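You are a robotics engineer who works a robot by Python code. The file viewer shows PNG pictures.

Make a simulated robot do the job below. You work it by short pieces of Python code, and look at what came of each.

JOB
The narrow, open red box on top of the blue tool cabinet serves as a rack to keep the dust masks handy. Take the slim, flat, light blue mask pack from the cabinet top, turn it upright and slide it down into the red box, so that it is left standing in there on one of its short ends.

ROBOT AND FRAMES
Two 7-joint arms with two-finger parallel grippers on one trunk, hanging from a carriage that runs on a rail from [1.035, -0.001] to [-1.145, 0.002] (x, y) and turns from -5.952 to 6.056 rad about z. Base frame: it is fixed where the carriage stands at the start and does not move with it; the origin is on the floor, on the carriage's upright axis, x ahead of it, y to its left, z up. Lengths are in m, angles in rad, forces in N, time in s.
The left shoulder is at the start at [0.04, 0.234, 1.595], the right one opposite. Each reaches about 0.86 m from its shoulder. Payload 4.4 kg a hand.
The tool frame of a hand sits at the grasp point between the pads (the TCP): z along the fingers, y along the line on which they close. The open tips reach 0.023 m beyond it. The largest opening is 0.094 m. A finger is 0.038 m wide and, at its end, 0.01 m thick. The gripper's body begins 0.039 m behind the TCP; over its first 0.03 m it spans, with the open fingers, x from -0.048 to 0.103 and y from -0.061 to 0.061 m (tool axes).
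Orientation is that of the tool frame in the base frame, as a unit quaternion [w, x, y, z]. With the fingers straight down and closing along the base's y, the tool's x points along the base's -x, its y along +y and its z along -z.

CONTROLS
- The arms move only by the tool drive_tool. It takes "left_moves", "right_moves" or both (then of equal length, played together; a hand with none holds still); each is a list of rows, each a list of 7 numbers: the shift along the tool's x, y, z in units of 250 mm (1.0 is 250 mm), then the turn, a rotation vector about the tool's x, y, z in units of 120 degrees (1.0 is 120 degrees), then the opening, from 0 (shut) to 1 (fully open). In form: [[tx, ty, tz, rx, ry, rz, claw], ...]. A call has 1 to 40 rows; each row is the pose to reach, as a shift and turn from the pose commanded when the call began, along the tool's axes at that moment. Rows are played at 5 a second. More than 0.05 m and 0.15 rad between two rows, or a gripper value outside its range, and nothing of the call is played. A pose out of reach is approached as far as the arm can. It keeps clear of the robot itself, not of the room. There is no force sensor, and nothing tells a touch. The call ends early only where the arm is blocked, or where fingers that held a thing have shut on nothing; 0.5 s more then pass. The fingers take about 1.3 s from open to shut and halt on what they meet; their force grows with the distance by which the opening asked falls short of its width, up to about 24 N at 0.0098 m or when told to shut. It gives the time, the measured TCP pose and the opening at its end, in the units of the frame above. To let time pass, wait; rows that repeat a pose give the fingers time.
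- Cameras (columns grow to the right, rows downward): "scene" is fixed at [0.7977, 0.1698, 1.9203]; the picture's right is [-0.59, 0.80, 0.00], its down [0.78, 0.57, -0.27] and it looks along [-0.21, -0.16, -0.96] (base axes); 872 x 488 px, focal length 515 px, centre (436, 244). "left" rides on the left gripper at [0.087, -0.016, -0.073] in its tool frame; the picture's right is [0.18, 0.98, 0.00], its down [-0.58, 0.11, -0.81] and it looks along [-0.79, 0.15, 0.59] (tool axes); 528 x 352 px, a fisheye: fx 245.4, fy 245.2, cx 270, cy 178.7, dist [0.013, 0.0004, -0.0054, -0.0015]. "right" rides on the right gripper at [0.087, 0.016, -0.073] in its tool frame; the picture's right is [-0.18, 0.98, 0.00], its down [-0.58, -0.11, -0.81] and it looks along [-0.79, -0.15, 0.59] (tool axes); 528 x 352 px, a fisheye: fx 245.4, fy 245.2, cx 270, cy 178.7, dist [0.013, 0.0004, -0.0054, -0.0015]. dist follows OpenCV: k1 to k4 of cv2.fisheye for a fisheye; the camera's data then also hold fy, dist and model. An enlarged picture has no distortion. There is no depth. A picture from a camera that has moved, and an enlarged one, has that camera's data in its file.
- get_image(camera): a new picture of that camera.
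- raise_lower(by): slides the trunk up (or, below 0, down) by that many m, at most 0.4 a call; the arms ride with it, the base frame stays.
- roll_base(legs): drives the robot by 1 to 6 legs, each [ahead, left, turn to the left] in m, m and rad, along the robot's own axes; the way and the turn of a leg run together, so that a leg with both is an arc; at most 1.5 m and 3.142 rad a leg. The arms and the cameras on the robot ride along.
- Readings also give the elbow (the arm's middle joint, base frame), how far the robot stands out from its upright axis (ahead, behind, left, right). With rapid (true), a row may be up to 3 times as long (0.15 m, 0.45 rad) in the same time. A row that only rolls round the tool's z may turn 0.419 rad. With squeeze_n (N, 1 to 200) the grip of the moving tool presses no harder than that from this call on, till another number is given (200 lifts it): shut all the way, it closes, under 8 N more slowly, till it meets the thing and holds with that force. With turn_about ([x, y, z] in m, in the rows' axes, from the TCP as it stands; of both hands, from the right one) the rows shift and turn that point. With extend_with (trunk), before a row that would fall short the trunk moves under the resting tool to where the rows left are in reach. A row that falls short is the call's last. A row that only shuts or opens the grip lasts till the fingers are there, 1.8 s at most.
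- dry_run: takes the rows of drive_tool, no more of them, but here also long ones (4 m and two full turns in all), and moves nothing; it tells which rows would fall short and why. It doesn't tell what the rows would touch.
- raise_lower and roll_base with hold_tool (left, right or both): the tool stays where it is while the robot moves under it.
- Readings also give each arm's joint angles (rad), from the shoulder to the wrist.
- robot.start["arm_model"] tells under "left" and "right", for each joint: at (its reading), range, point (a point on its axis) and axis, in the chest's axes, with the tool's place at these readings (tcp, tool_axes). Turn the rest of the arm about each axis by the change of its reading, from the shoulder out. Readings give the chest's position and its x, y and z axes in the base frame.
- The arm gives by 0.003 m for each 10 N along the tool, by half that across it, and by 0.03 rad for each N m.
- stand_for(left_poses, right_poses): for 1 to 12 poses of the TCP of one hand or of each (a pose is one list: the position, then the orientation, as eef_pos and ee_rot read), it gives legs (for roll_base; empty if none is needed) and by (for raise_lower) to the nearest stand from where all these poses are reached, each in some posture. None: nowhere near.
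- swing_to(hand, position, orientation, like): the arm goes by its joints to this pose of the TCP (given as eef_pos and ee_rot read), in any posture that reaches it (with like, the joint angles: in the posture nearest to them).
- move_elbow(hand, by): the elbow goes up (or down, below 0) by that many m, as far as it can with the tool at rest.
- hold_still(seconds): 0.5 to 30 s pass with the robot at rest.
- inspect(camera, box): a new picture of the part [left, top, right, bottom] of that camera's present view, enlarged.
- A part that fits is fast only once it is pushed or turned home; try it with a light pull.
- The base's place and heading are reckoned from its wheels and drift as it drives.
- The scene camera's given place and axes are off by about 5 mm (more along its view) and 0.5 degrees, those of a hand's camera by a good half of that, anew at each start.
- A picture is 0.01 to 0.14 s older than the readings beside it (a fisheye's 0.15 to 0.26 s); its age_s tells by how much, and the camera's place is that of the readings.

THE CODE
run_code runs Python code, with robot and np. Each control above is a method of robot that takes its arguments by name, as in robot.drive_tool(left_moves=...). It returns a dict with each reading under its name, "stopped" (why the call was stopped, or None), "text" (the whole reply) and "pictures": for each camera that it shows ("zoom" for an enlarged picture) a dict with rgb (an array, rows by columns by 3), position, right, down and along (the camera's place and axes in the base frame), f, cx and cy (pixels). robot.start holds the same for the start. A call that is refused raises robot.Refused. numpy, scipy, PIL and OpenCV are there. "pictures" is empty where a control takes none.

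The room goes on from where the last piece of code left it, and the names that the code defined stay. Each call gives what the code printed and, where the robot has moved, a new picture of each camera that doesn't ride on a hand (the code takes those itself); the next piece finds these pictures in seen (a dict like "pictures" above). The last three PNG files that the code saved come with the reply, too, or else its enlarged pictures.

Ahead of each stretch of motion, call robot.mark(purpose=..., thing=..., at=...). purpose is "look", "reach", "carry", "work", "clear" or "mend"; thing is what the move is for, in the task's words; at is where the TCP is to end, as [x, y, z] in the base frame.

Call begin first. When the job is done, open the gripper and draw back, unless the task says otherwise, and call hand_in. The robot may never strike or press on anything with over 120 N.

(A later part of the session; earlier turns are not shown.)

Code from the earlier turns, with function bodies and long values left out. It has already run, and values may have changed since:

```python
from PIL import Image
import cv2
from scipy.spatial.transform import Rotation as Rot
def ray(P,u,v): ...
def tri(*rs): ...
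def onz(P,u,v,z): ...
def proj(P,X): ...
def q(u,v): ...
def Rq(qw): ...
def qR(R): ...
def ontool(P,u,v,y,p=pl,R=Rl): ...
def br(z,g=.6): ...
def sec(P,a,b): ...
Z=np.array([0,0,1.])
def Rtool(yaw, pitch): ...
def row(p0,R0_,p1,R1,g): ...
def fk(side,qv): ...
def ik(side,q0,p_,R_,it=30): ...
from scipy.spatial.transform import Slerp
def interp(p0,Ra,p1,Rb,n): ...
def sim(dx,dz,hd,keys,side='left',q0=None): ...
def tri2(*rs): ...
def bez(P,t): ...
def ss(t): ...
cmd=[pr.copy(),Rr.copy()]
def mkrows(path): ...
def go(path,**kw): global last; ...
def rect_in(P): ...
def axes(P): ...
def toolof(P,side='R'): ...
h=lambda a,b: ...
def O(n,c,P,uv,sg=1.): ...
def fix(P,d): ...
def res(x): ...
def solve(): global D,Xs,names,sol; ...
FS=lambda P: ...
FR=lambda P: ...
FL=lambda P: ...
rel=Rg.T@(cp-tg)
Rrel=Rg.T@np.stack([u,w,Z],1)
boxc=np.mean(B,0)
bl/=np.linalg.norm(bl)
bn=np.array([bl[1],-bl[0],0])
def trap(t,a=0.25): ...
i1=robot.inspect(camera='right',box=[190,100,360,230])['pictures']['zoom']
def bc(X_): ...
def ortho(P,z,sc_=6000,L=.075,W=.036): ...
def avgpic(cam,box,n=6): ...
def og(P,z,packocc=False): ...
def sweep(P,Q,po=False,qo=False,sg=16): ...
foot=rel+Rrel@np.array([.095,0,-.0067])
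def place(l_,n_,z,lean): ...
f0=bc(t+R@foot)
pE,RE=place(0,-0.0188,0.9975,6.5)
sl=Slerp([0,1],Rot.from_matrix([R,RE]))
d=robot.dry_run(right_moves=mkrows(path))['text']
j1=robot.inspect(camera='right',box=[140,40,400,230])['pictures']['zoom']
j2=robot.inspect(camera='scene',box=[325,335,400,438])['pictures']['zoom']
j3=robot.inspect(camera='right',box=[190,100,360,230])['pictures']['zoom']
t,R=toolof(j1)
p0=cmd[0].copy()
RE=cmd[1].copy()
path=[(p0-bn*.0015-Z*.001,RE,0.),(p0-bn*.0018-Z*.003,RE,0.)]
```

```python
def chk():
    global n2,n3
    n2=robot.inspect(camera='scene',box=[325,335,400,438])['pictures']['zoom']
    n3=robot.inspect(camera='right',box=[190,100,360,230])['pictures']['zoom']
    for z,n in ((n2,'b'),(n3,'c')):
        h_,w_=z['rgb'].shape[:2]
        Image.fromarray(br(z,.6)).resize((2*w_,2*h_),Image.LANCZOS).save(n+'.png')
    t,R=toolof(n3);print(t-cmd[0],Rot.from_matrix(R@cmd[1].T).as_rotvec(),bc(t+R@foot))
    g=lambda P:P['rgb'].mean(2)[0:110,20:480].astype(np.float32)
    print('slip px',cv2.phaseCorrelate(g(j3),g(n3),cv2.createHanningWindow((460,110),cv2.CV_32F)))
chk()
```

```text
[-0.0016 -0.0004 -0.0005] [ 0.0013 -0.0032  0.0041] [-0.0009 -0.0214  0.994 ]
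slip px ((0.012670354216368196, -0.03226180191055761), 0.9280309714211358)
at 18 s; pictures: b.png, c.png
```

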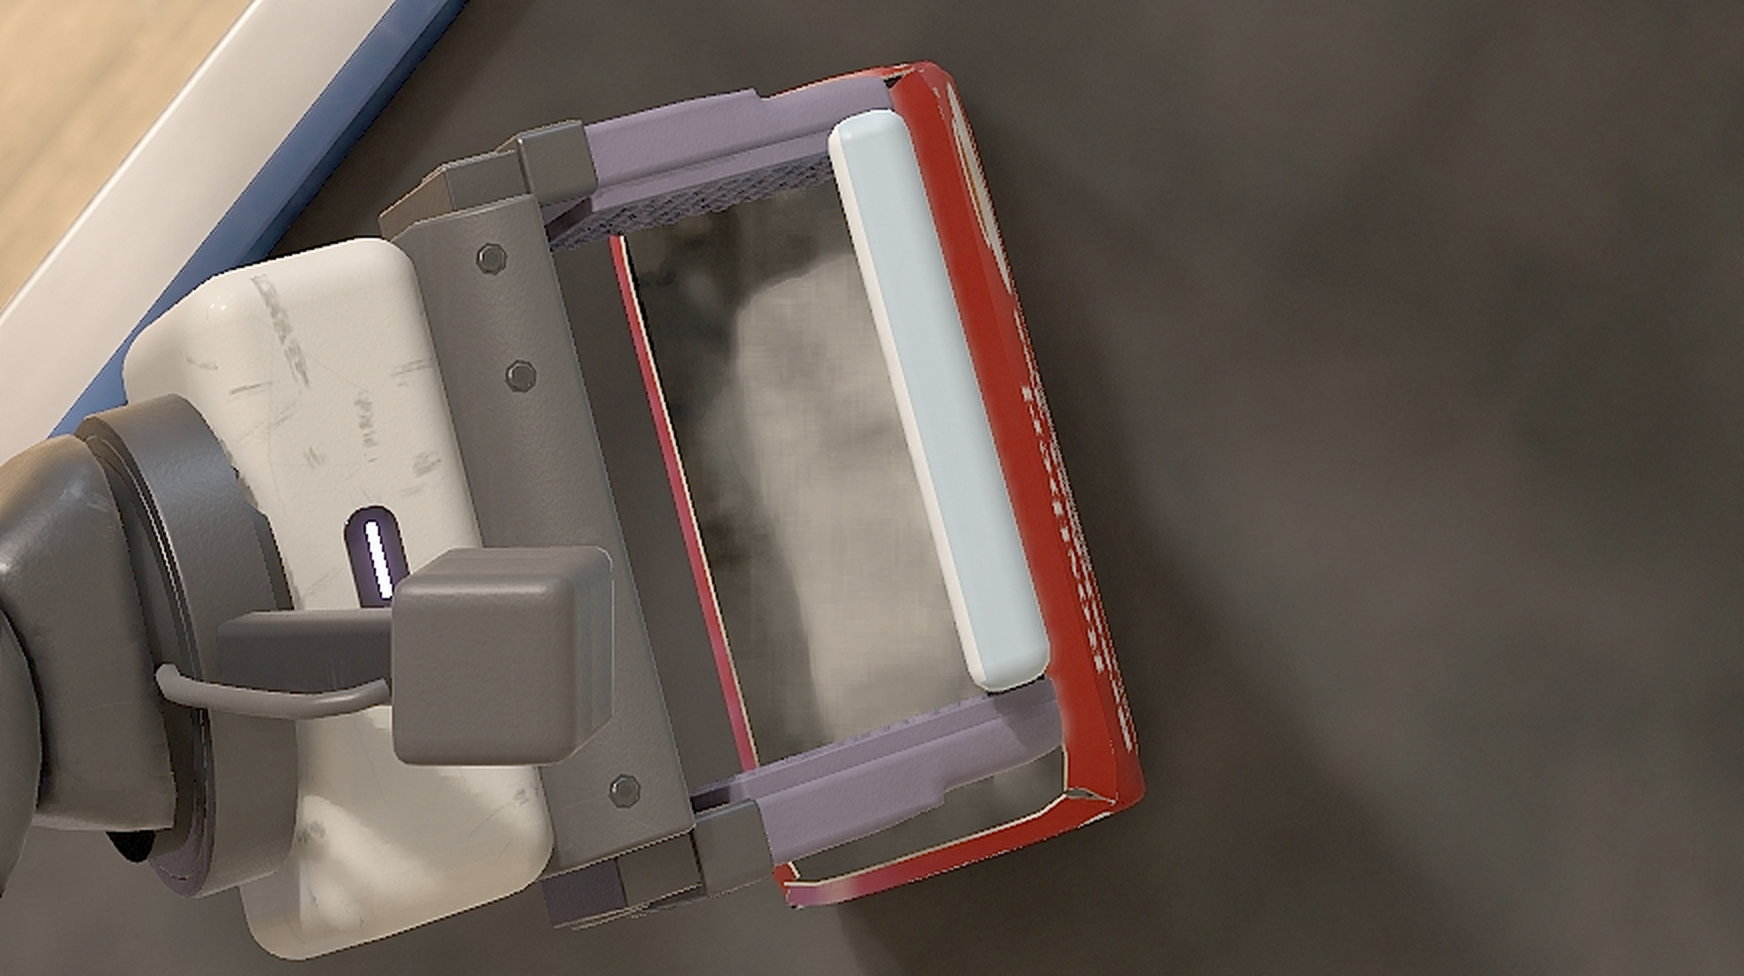

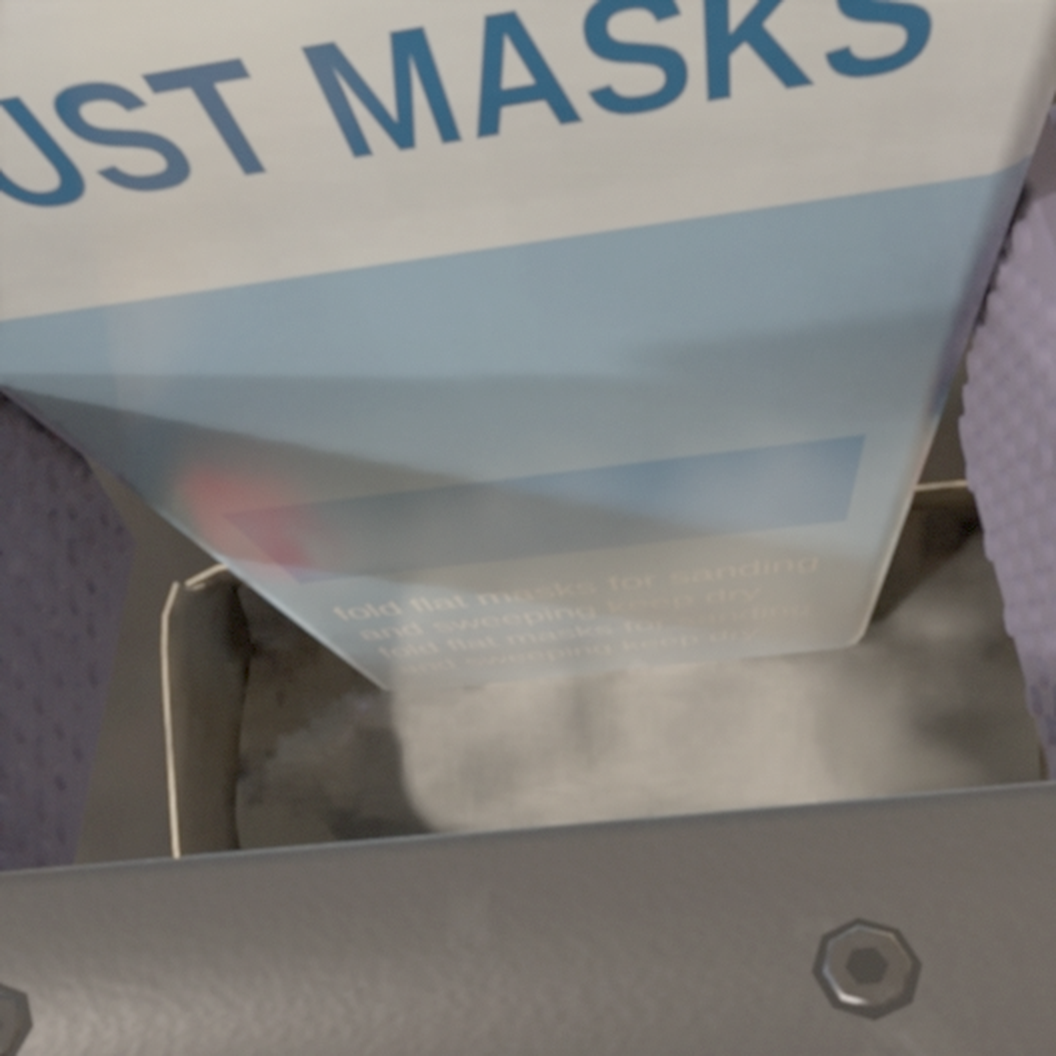

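```python
p0=cmd[0].copy();dn=RE@Rrel[:,0]
path=[(p0+dn*d_+bn*.0004,RE,0.) for d_ in (.002,.0045,.007,.008)]
robot.mark(purpose='carry',thing='light blue mask pack into the red box',at=[float(x) for x in path[-1][0]])
go(path,squeeze_n=5)
```

```text
rows 4 max step [0.002 0.   ]
time: 19.4
left_eef_pos: [1.128, 0.2694, 1.2409]
left_ee_rot: [0.0, 0.019, 1.0, 0.0]
left_grip_width: 0.094
left_joint angles: [0.504, 0.248, -0.133, 1.539, 0.311, -2.009, 0.134]
left_elbow: [0.8252, 0.3131, 1.2933]
right_eef_pos: [0.8669, 0.0717, 1.1197]
right_ee_rot: [-0.485, 0.268, 0.817, 0.16]
right_grip_width: 0.0848
right_joint angles: [0.396, 0.082, -0.969, 1.311, 1.436, -1.604, 1.454]
right_elbow: [0.7611, -0.2481, 1.2567]
right joints allow a turn about the tool's z of: [1.571, -4.363]
trunk travel left (down, up): [-0.732, 0.038]
robot x, y, heading: [0.5641, 0.0012, -0.034]
stands out: [0.597, 0.094, 0.386, 0.319]
chest position: [0.5689, -0.0004, 1.5967]
chest axes: [[0.9993, -0.0364, 0.0], [0.0364, 0.9993, 0.0], [0.0, 0.0, 1.0]]
stopped None err [-0.0009  0.0005 -0.0014] [ 0.0006 -0.003   0.001 ]
at 19 s; pictures: scene
```

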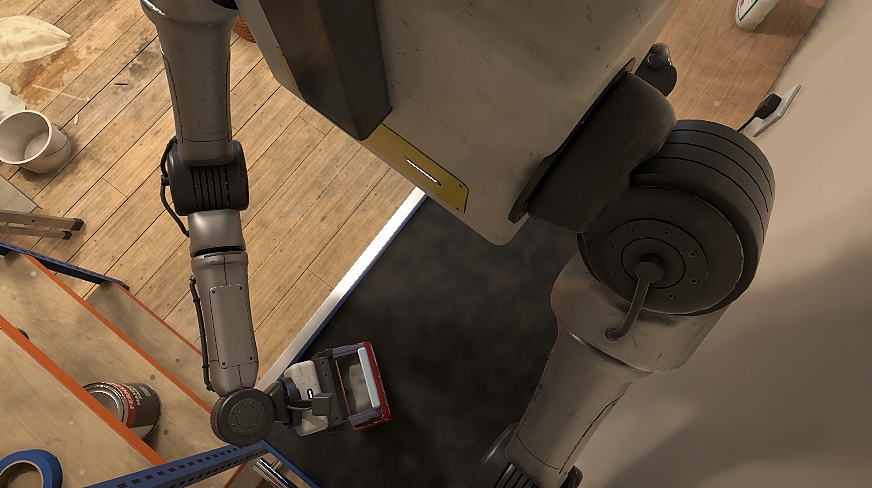

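```python
chk()
```

```text
[-0.0015  0.0006  0.0014] [-0.001  -0.0024 -0.0001] [-0.0003 -0.0206  0.9879]
slip px ((0.05244211031512691, -0.026384756104391727), 0.9336475732922555)
at 19 s; pictures: b.png, c.png
```

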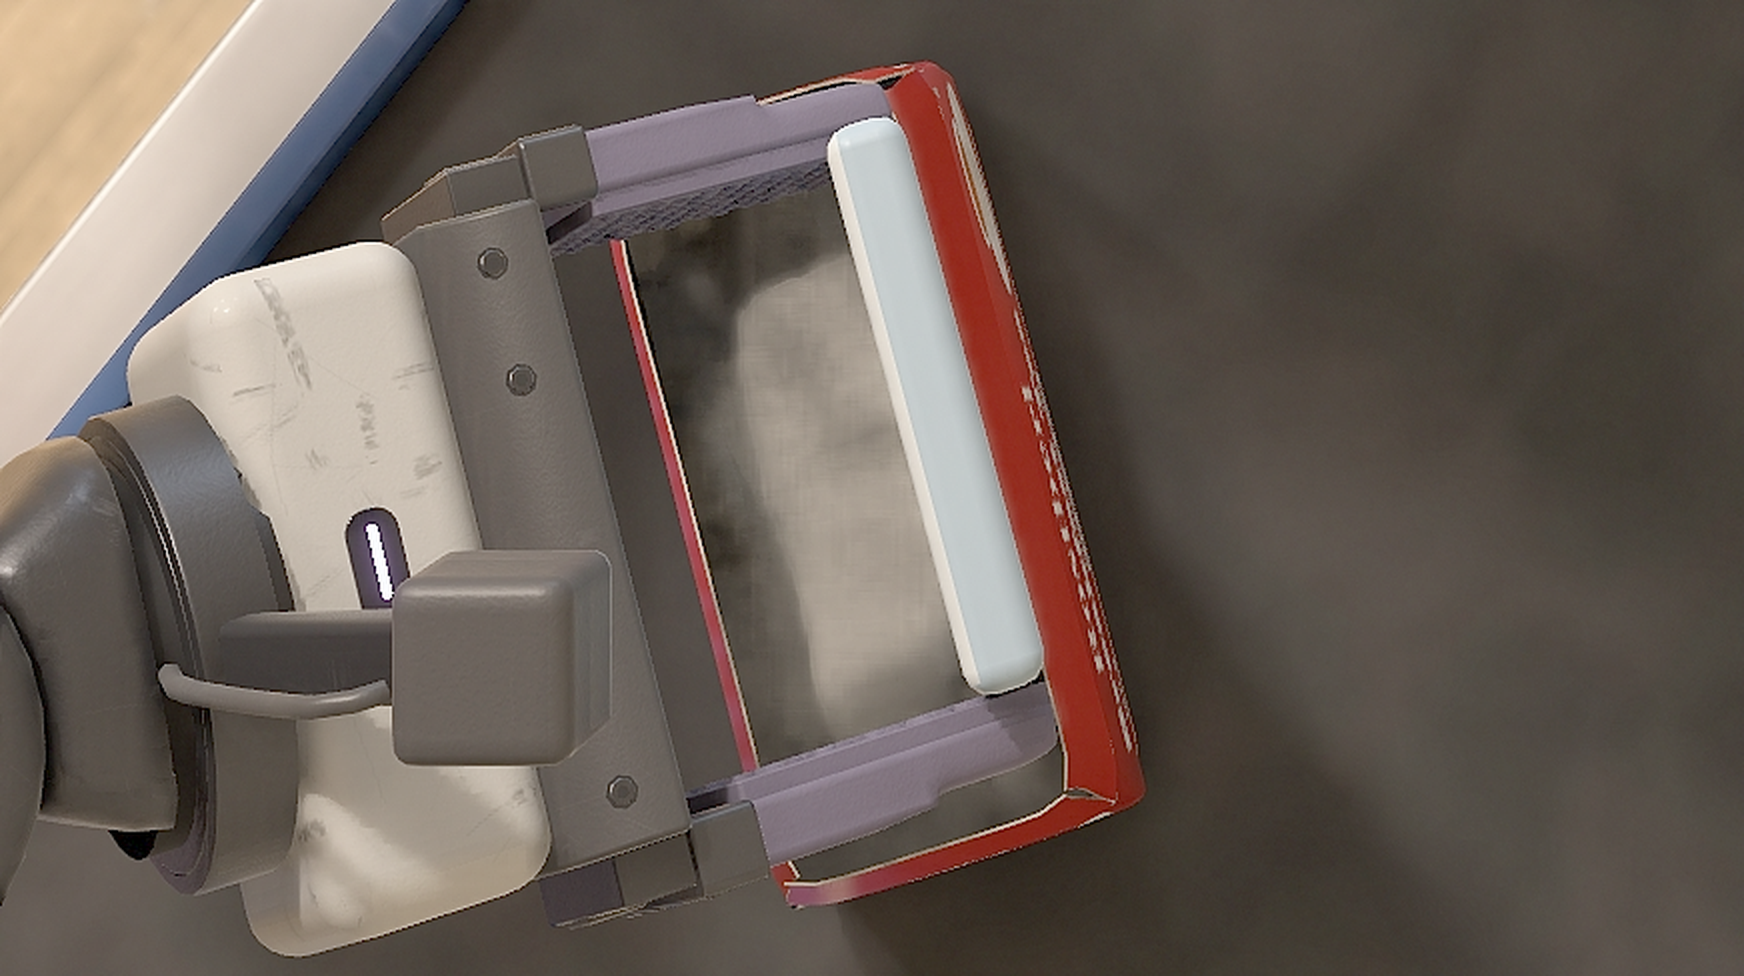

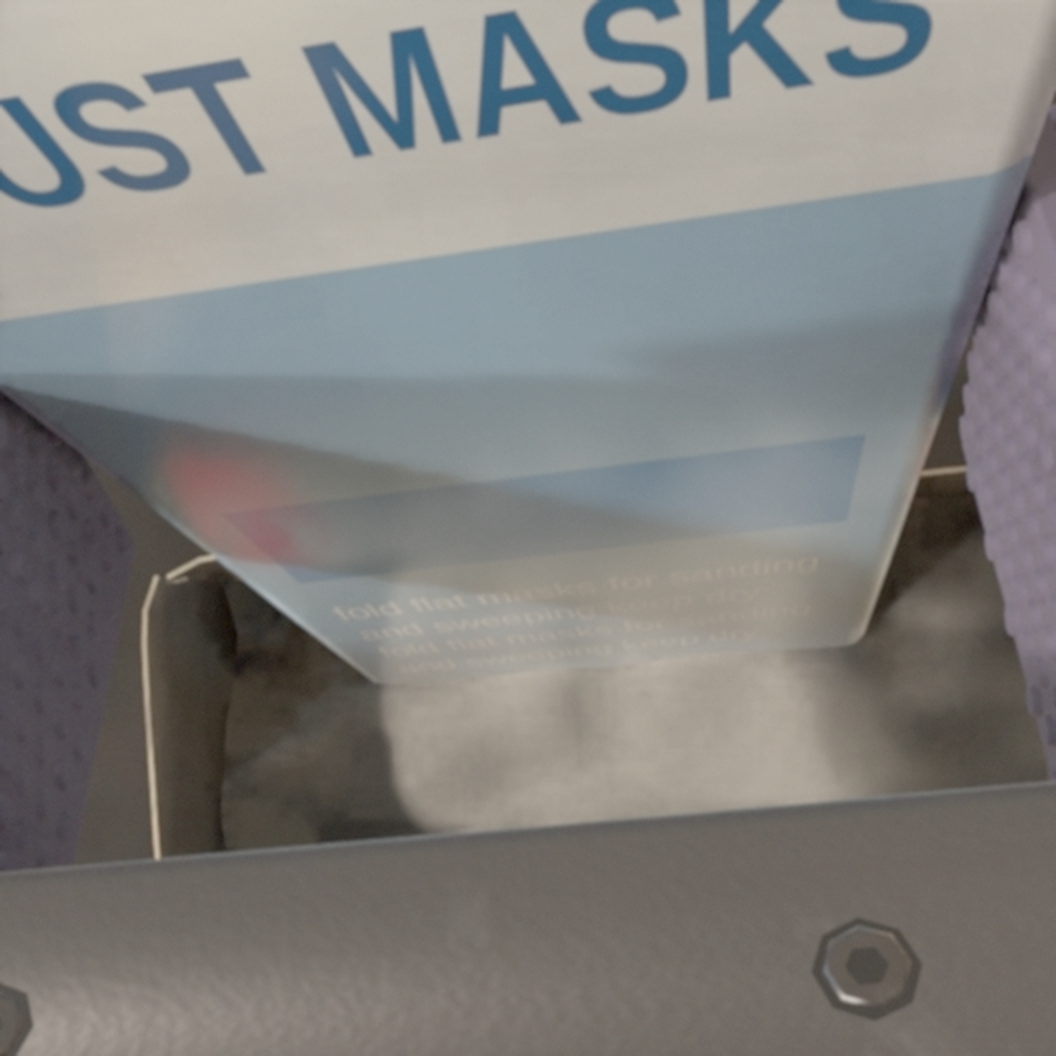

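```python
p0=cmd[0].copy()
path=[(p0+dn*d_+bn*.0004,RE,0.) for d_ in (.003,.009,.015,.020,.0235,.026,.027)]
robot.mark(purpose='carry',thing='light blue mask pack into the red box',at=[float(x) for x in path[-1][0]])
go(path)
```

```text
rows 7 max step [0.006 0.   ]
time: 21.0
left_eef_pos: [1.1281, 0.2695, 1.2409]
left_ee_rot: [0.0, 0.019, 1.0, 0.0]
left_grip_width: 0.094
left_joint angles: [0.504, 0.248, -0.133, 1.539, 0.311, -2.009, 0.133]
left_elbow: [0.8252, 0.3131, 1.2933]
right_eef_pos: [0.8723, 0.0675, 1.0963]
right_ee_rot: [-0.488, 0.266, 0.816, 0.16]
right_grip_width: 0.0846
right_joint angles: [0.401, 0.061, -0.97, 1.201, 1.435, -1.59, 1.367]
right_elbow: [0.7616, -0.2388, 1.2541]
right joints allow a turn about the tool's z of: [1.571, -4.363]
trunk travel left (down, up): [-0.732, 0.038]
robot x, y, heading: [0.5641, 0.0012, -0.034]
stands out: [0.597, 0.094, 0.386, 0.313]
chest position: [0.569, -0.0004, 1.5968]
chest axes: [[0.9993, -0.0364, 0.0001], [0.0364, 0.9993, 0.0], [-0.0001, 0.0, 1.0]]
stopped None err [ 0.0017 -0.0017  0.002 ] [0.0045 0.0022 0.0047]
at 21 s; pictures: scene
```

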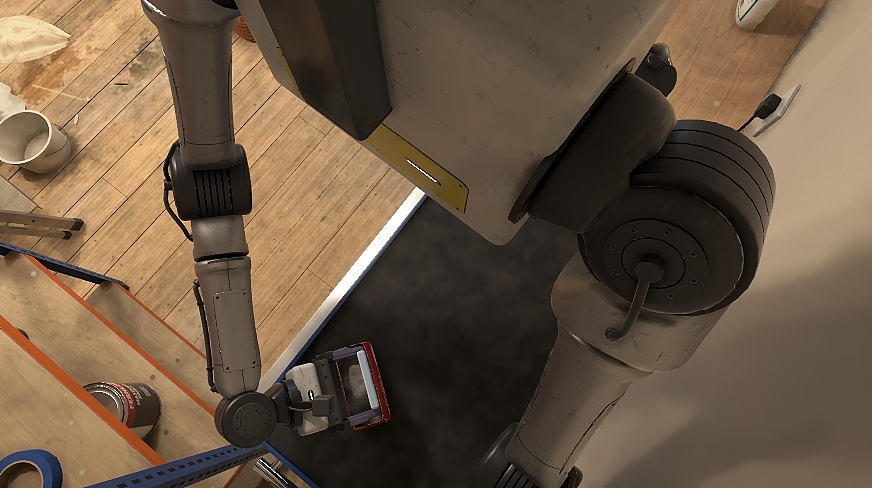

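```python
chk()
```

```text
[0.0002 0.0007 0.0029] [0.0046 0.0025 0.0005] [ 0.0009 -0.0168  0.9627]
slip px ((1.3949007173225993, -1.4419216088981557), 0.961109864446852)
at 21 s; pictures: b.png, c.png
```

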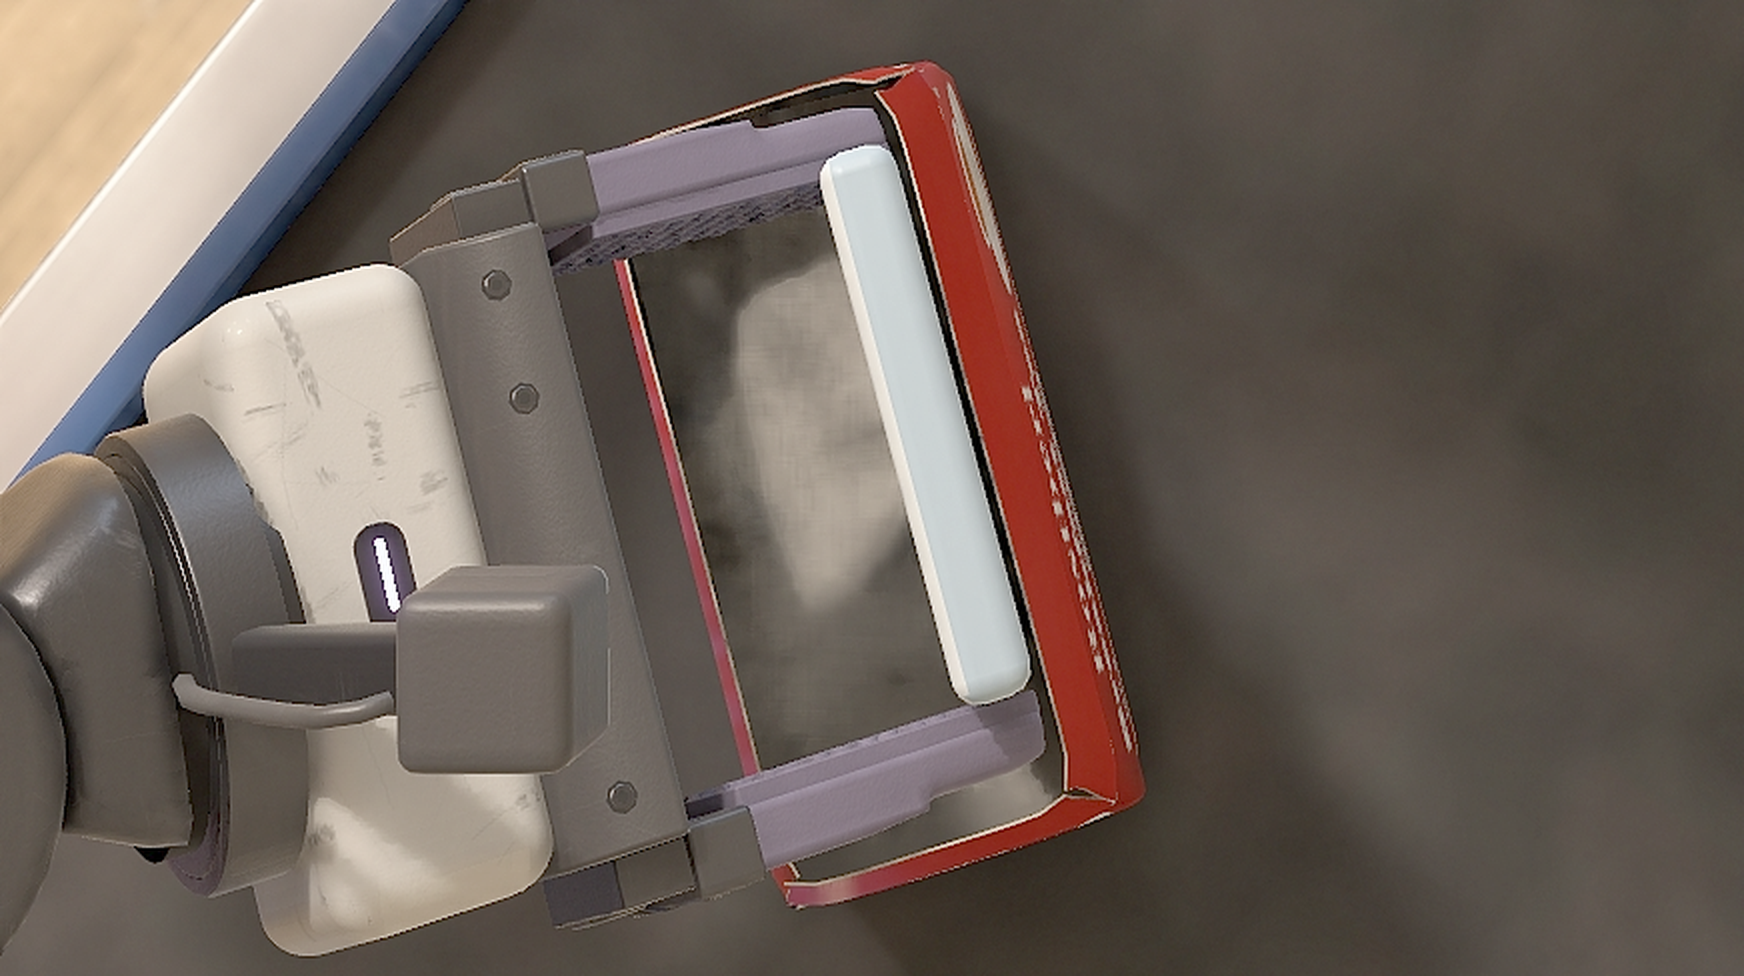

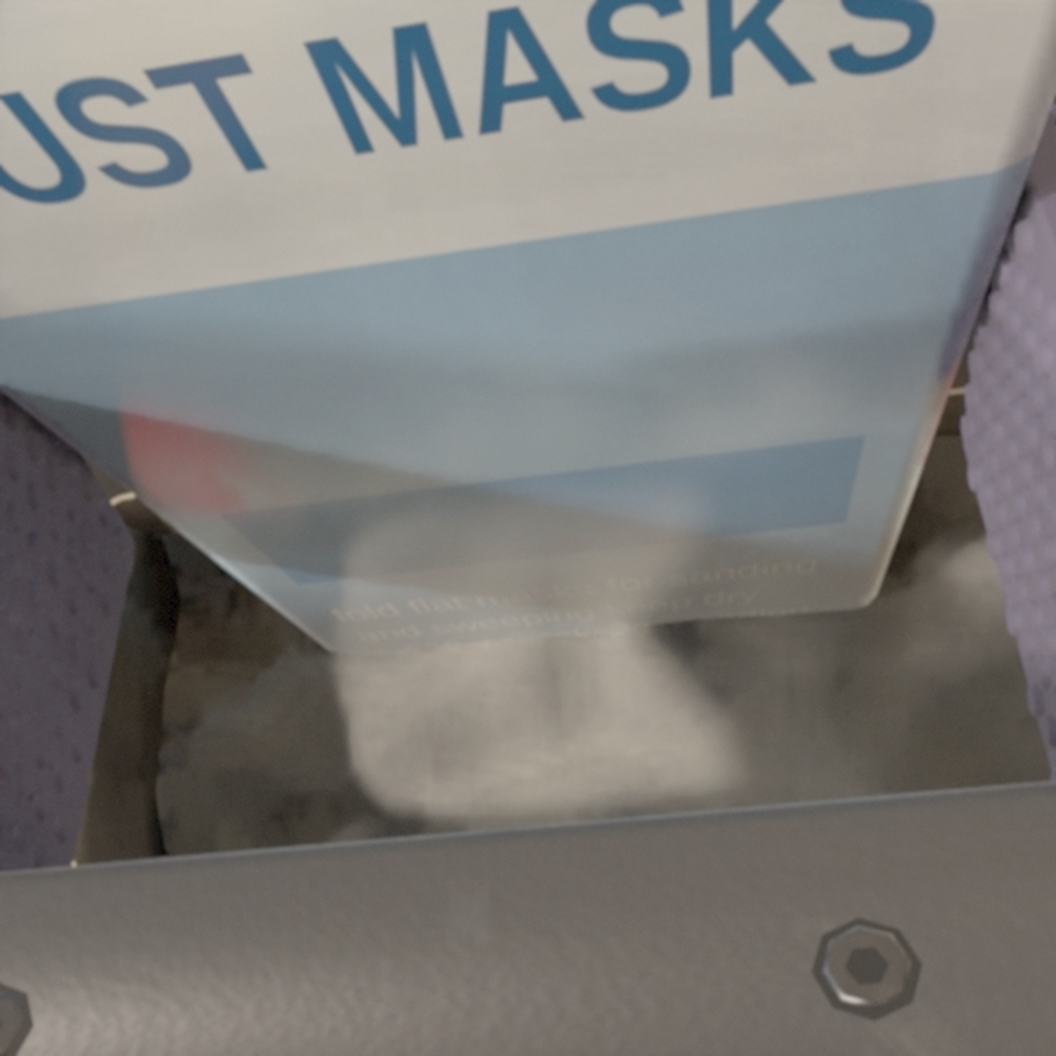

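```python
p0=cmd[0].copy();p1=p0+bn*0.085+Z*0.10
path=[(p0,RE,1.0)]+[(bez([p0,p0-RE[:,2]*.07,p1],ss(t_)),RE,1.0) for t_ in np.linspace(0,1,9)[1:]]
d=robot.dry_run(right_moves=mkrows(path))['text'];print(d)
if d.startswith('every row'):
    robot.mark(purpose='clear',thing='light blue mask pack',at=[float(x) for x in p1])
    go(path)
```

```text
rows 9 max step [0.024 0.   ]
every row is in reach
rows 9 max step [0.024 0.   ]
time: 23.7
left_eef_pos: [1.128, 0.2694, 1.2409]
left_ee_rot: [0.0, 0.019, 1.0, 0.0]
left_grip_width: 0.094
left_joint angles: [0.504, 0.248, -0.133, 1.539, 0.311, -2.009, 0.134]
left_elbow: [0.8252, 0.3131, 1.2933]
right_eef_pos: [0.9389, 0.0189, 1.1947]
right_ee_rot: [-0.485, 0.268, 0.817, 0.158]
right_grip_width: 0.0942
right_joint angles: [0.527, 0.15, -0.862, 1.37, 1.557, -1.763, 1.527]
right_elbow: [0.8037, -0.2764, 1.282]
right joints allow a turn about the tool's z of: [1.396, -4.538]
trunk travel left (down, up): [-0.732, 0.038]
robot x, y, heading: [0.5641, 0.0012, -0.034]
stands out: [0.597, 0.094, 0.386, 0.347]
chest position: [0.5689, -0.0004, 1.5967]
chest axes: [[0.9993, -0.0364, 0.0], [0.0364, 0.9993, 0.0], [0.0, 0.0, 1.0]]
stopped None err [-0.0001  0.0003  0.0004] [-0.0027 -0.002   0.003 ]
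at 24 s; pictures: scene
```

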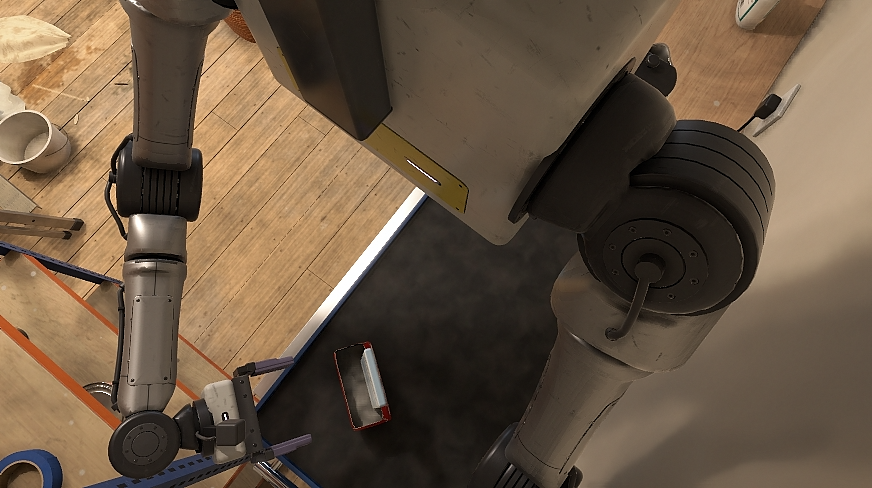

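```python
e1=robot.inspect(camera='scene',box=[325,335,400,438])['pictures']['zoom']
e2=robot.inspect(camera='right',box=[185,20,345,170])['pictures']['zoom']
for z,n in ((e1,'a'),(e2,'b')):
    h_,w_=z['rgb'].shape[:2]
    Image.fromarray(br(z,.6)).resize((2*w_,2*h_),Image.LANCZOS).save(n+'.png')
```

```text
at 24 s; pictures: a.png, b.png
```

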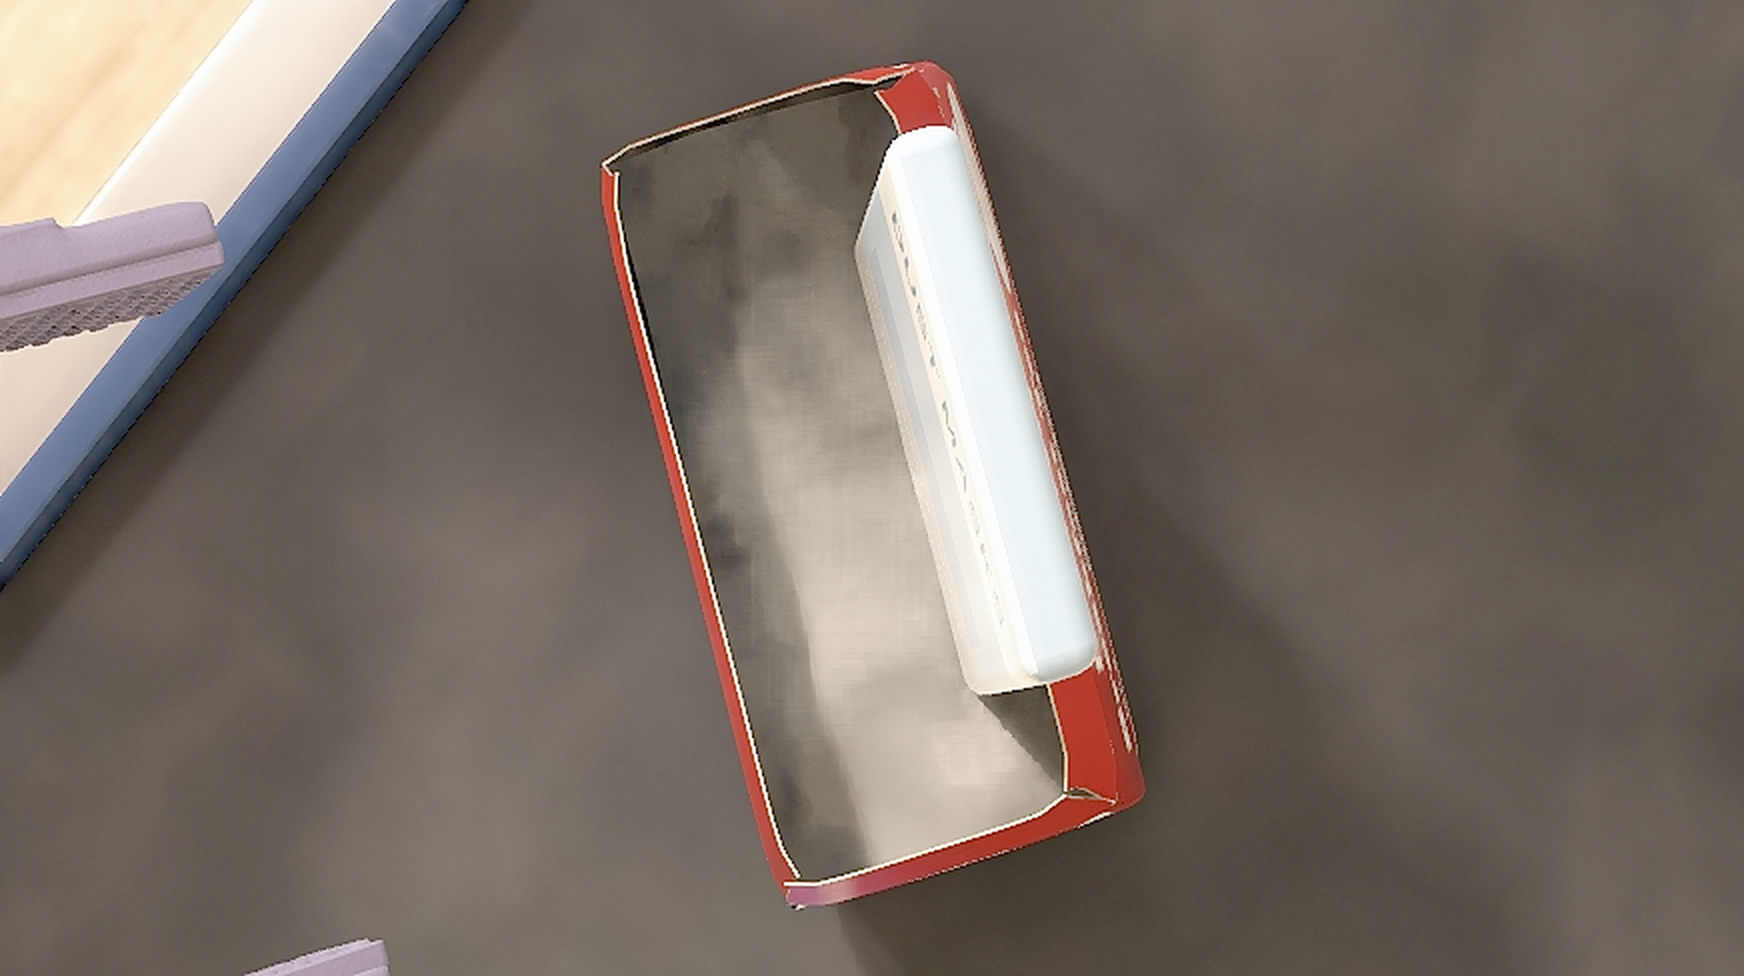

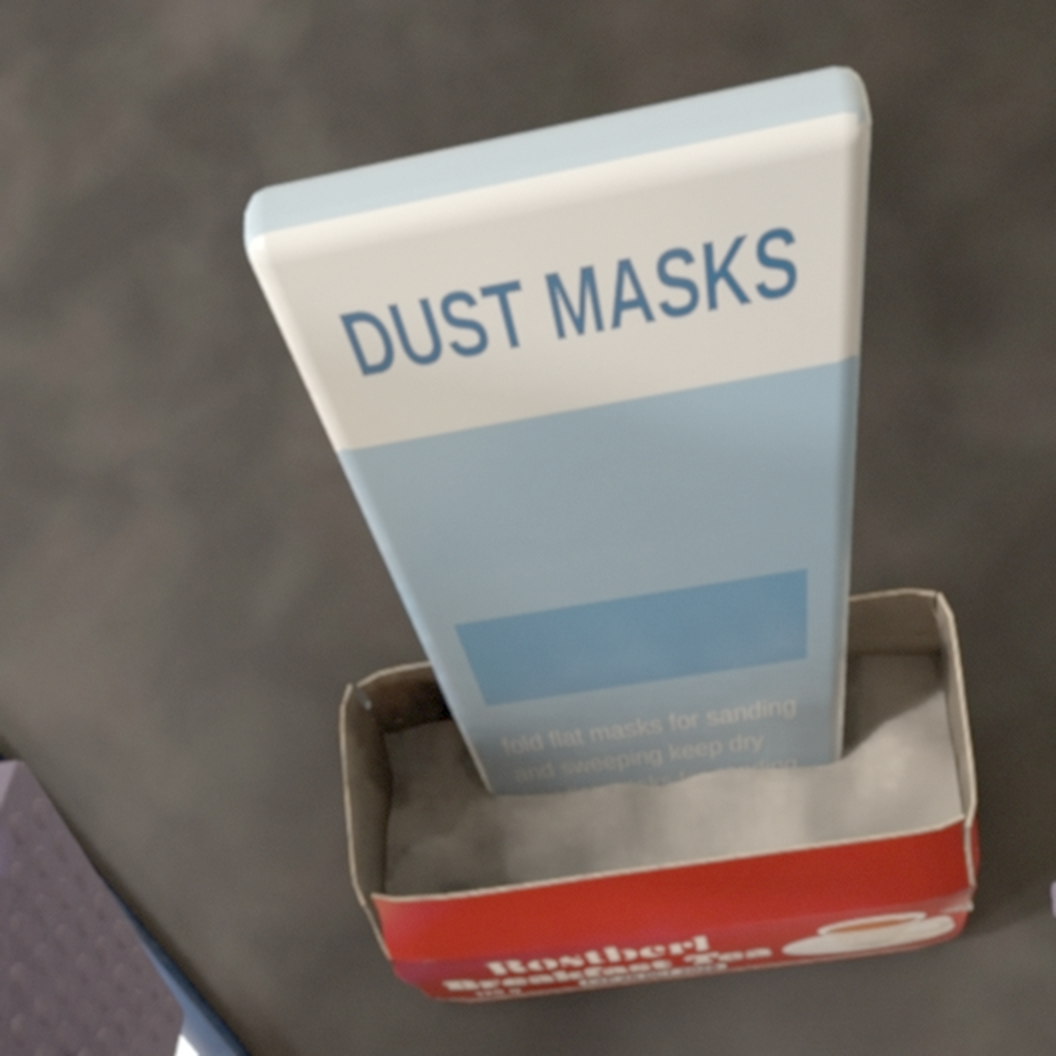

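```python
tp=bc(onz(FS(e1),*h(992,405),1.15));print(tp,'lean',np.degrees(np.arcsin((-0.0168+0.0067-tp[1])/.19)))
robot.hold_still(seconds=1.0)
e3=robot.inspect(camera='scene',box=[325,335,400,438])['pictures']['zoom']
g=lambda P:P['rgb'].mean(2)[55:355,425:555].astype(np.float32)
print(cv2.phaseCorrelate(g(e1),g(e3),cv2.createHanningWindow((130,300),cv2.CV_32F)))
Image.fromarray(np.hstack([e1['rgb'][:,250:650],e3['rgb'][:,250:650]])).save('a.png')
Image.fromarray(robot.get_image(camera='right')['pictures']['right']['rgb']).resize((1056,704),Image.LANCZOS).save('b.png')
```

```text
[ 0.0013 -0.0398  1.15  ] lean 8.99809329920774
((0.500703209617356, 0.007036876057270547), 1.004054943226002)
at 25 s; pictures: scene, a.png, b.png
```

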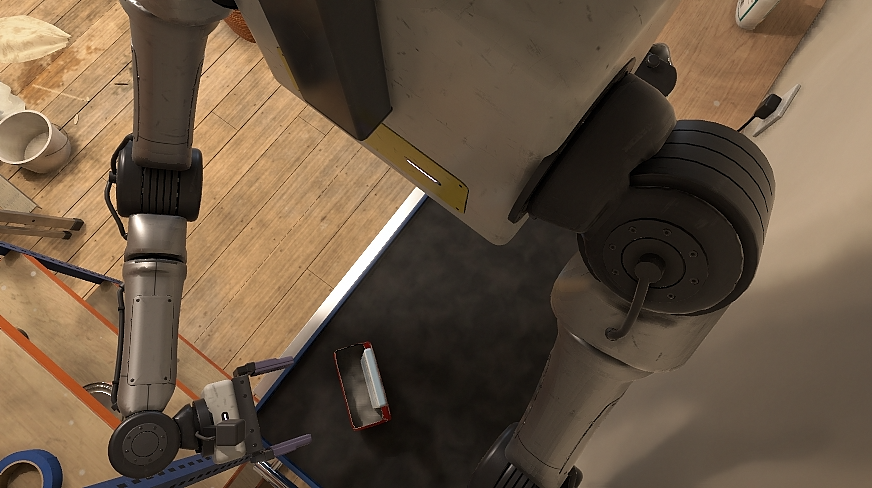

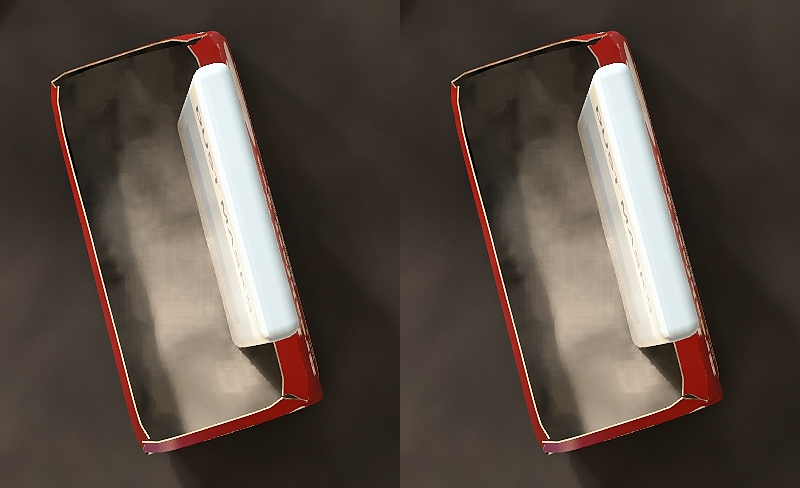

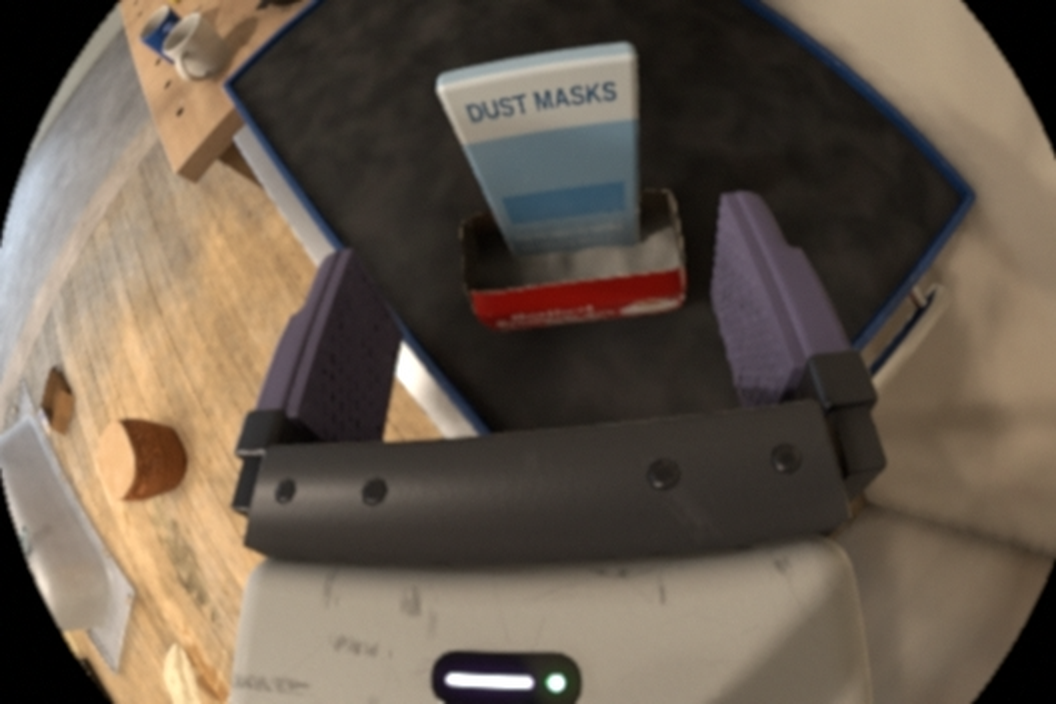

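Request:
hand_in()

```text
Handed in.
```

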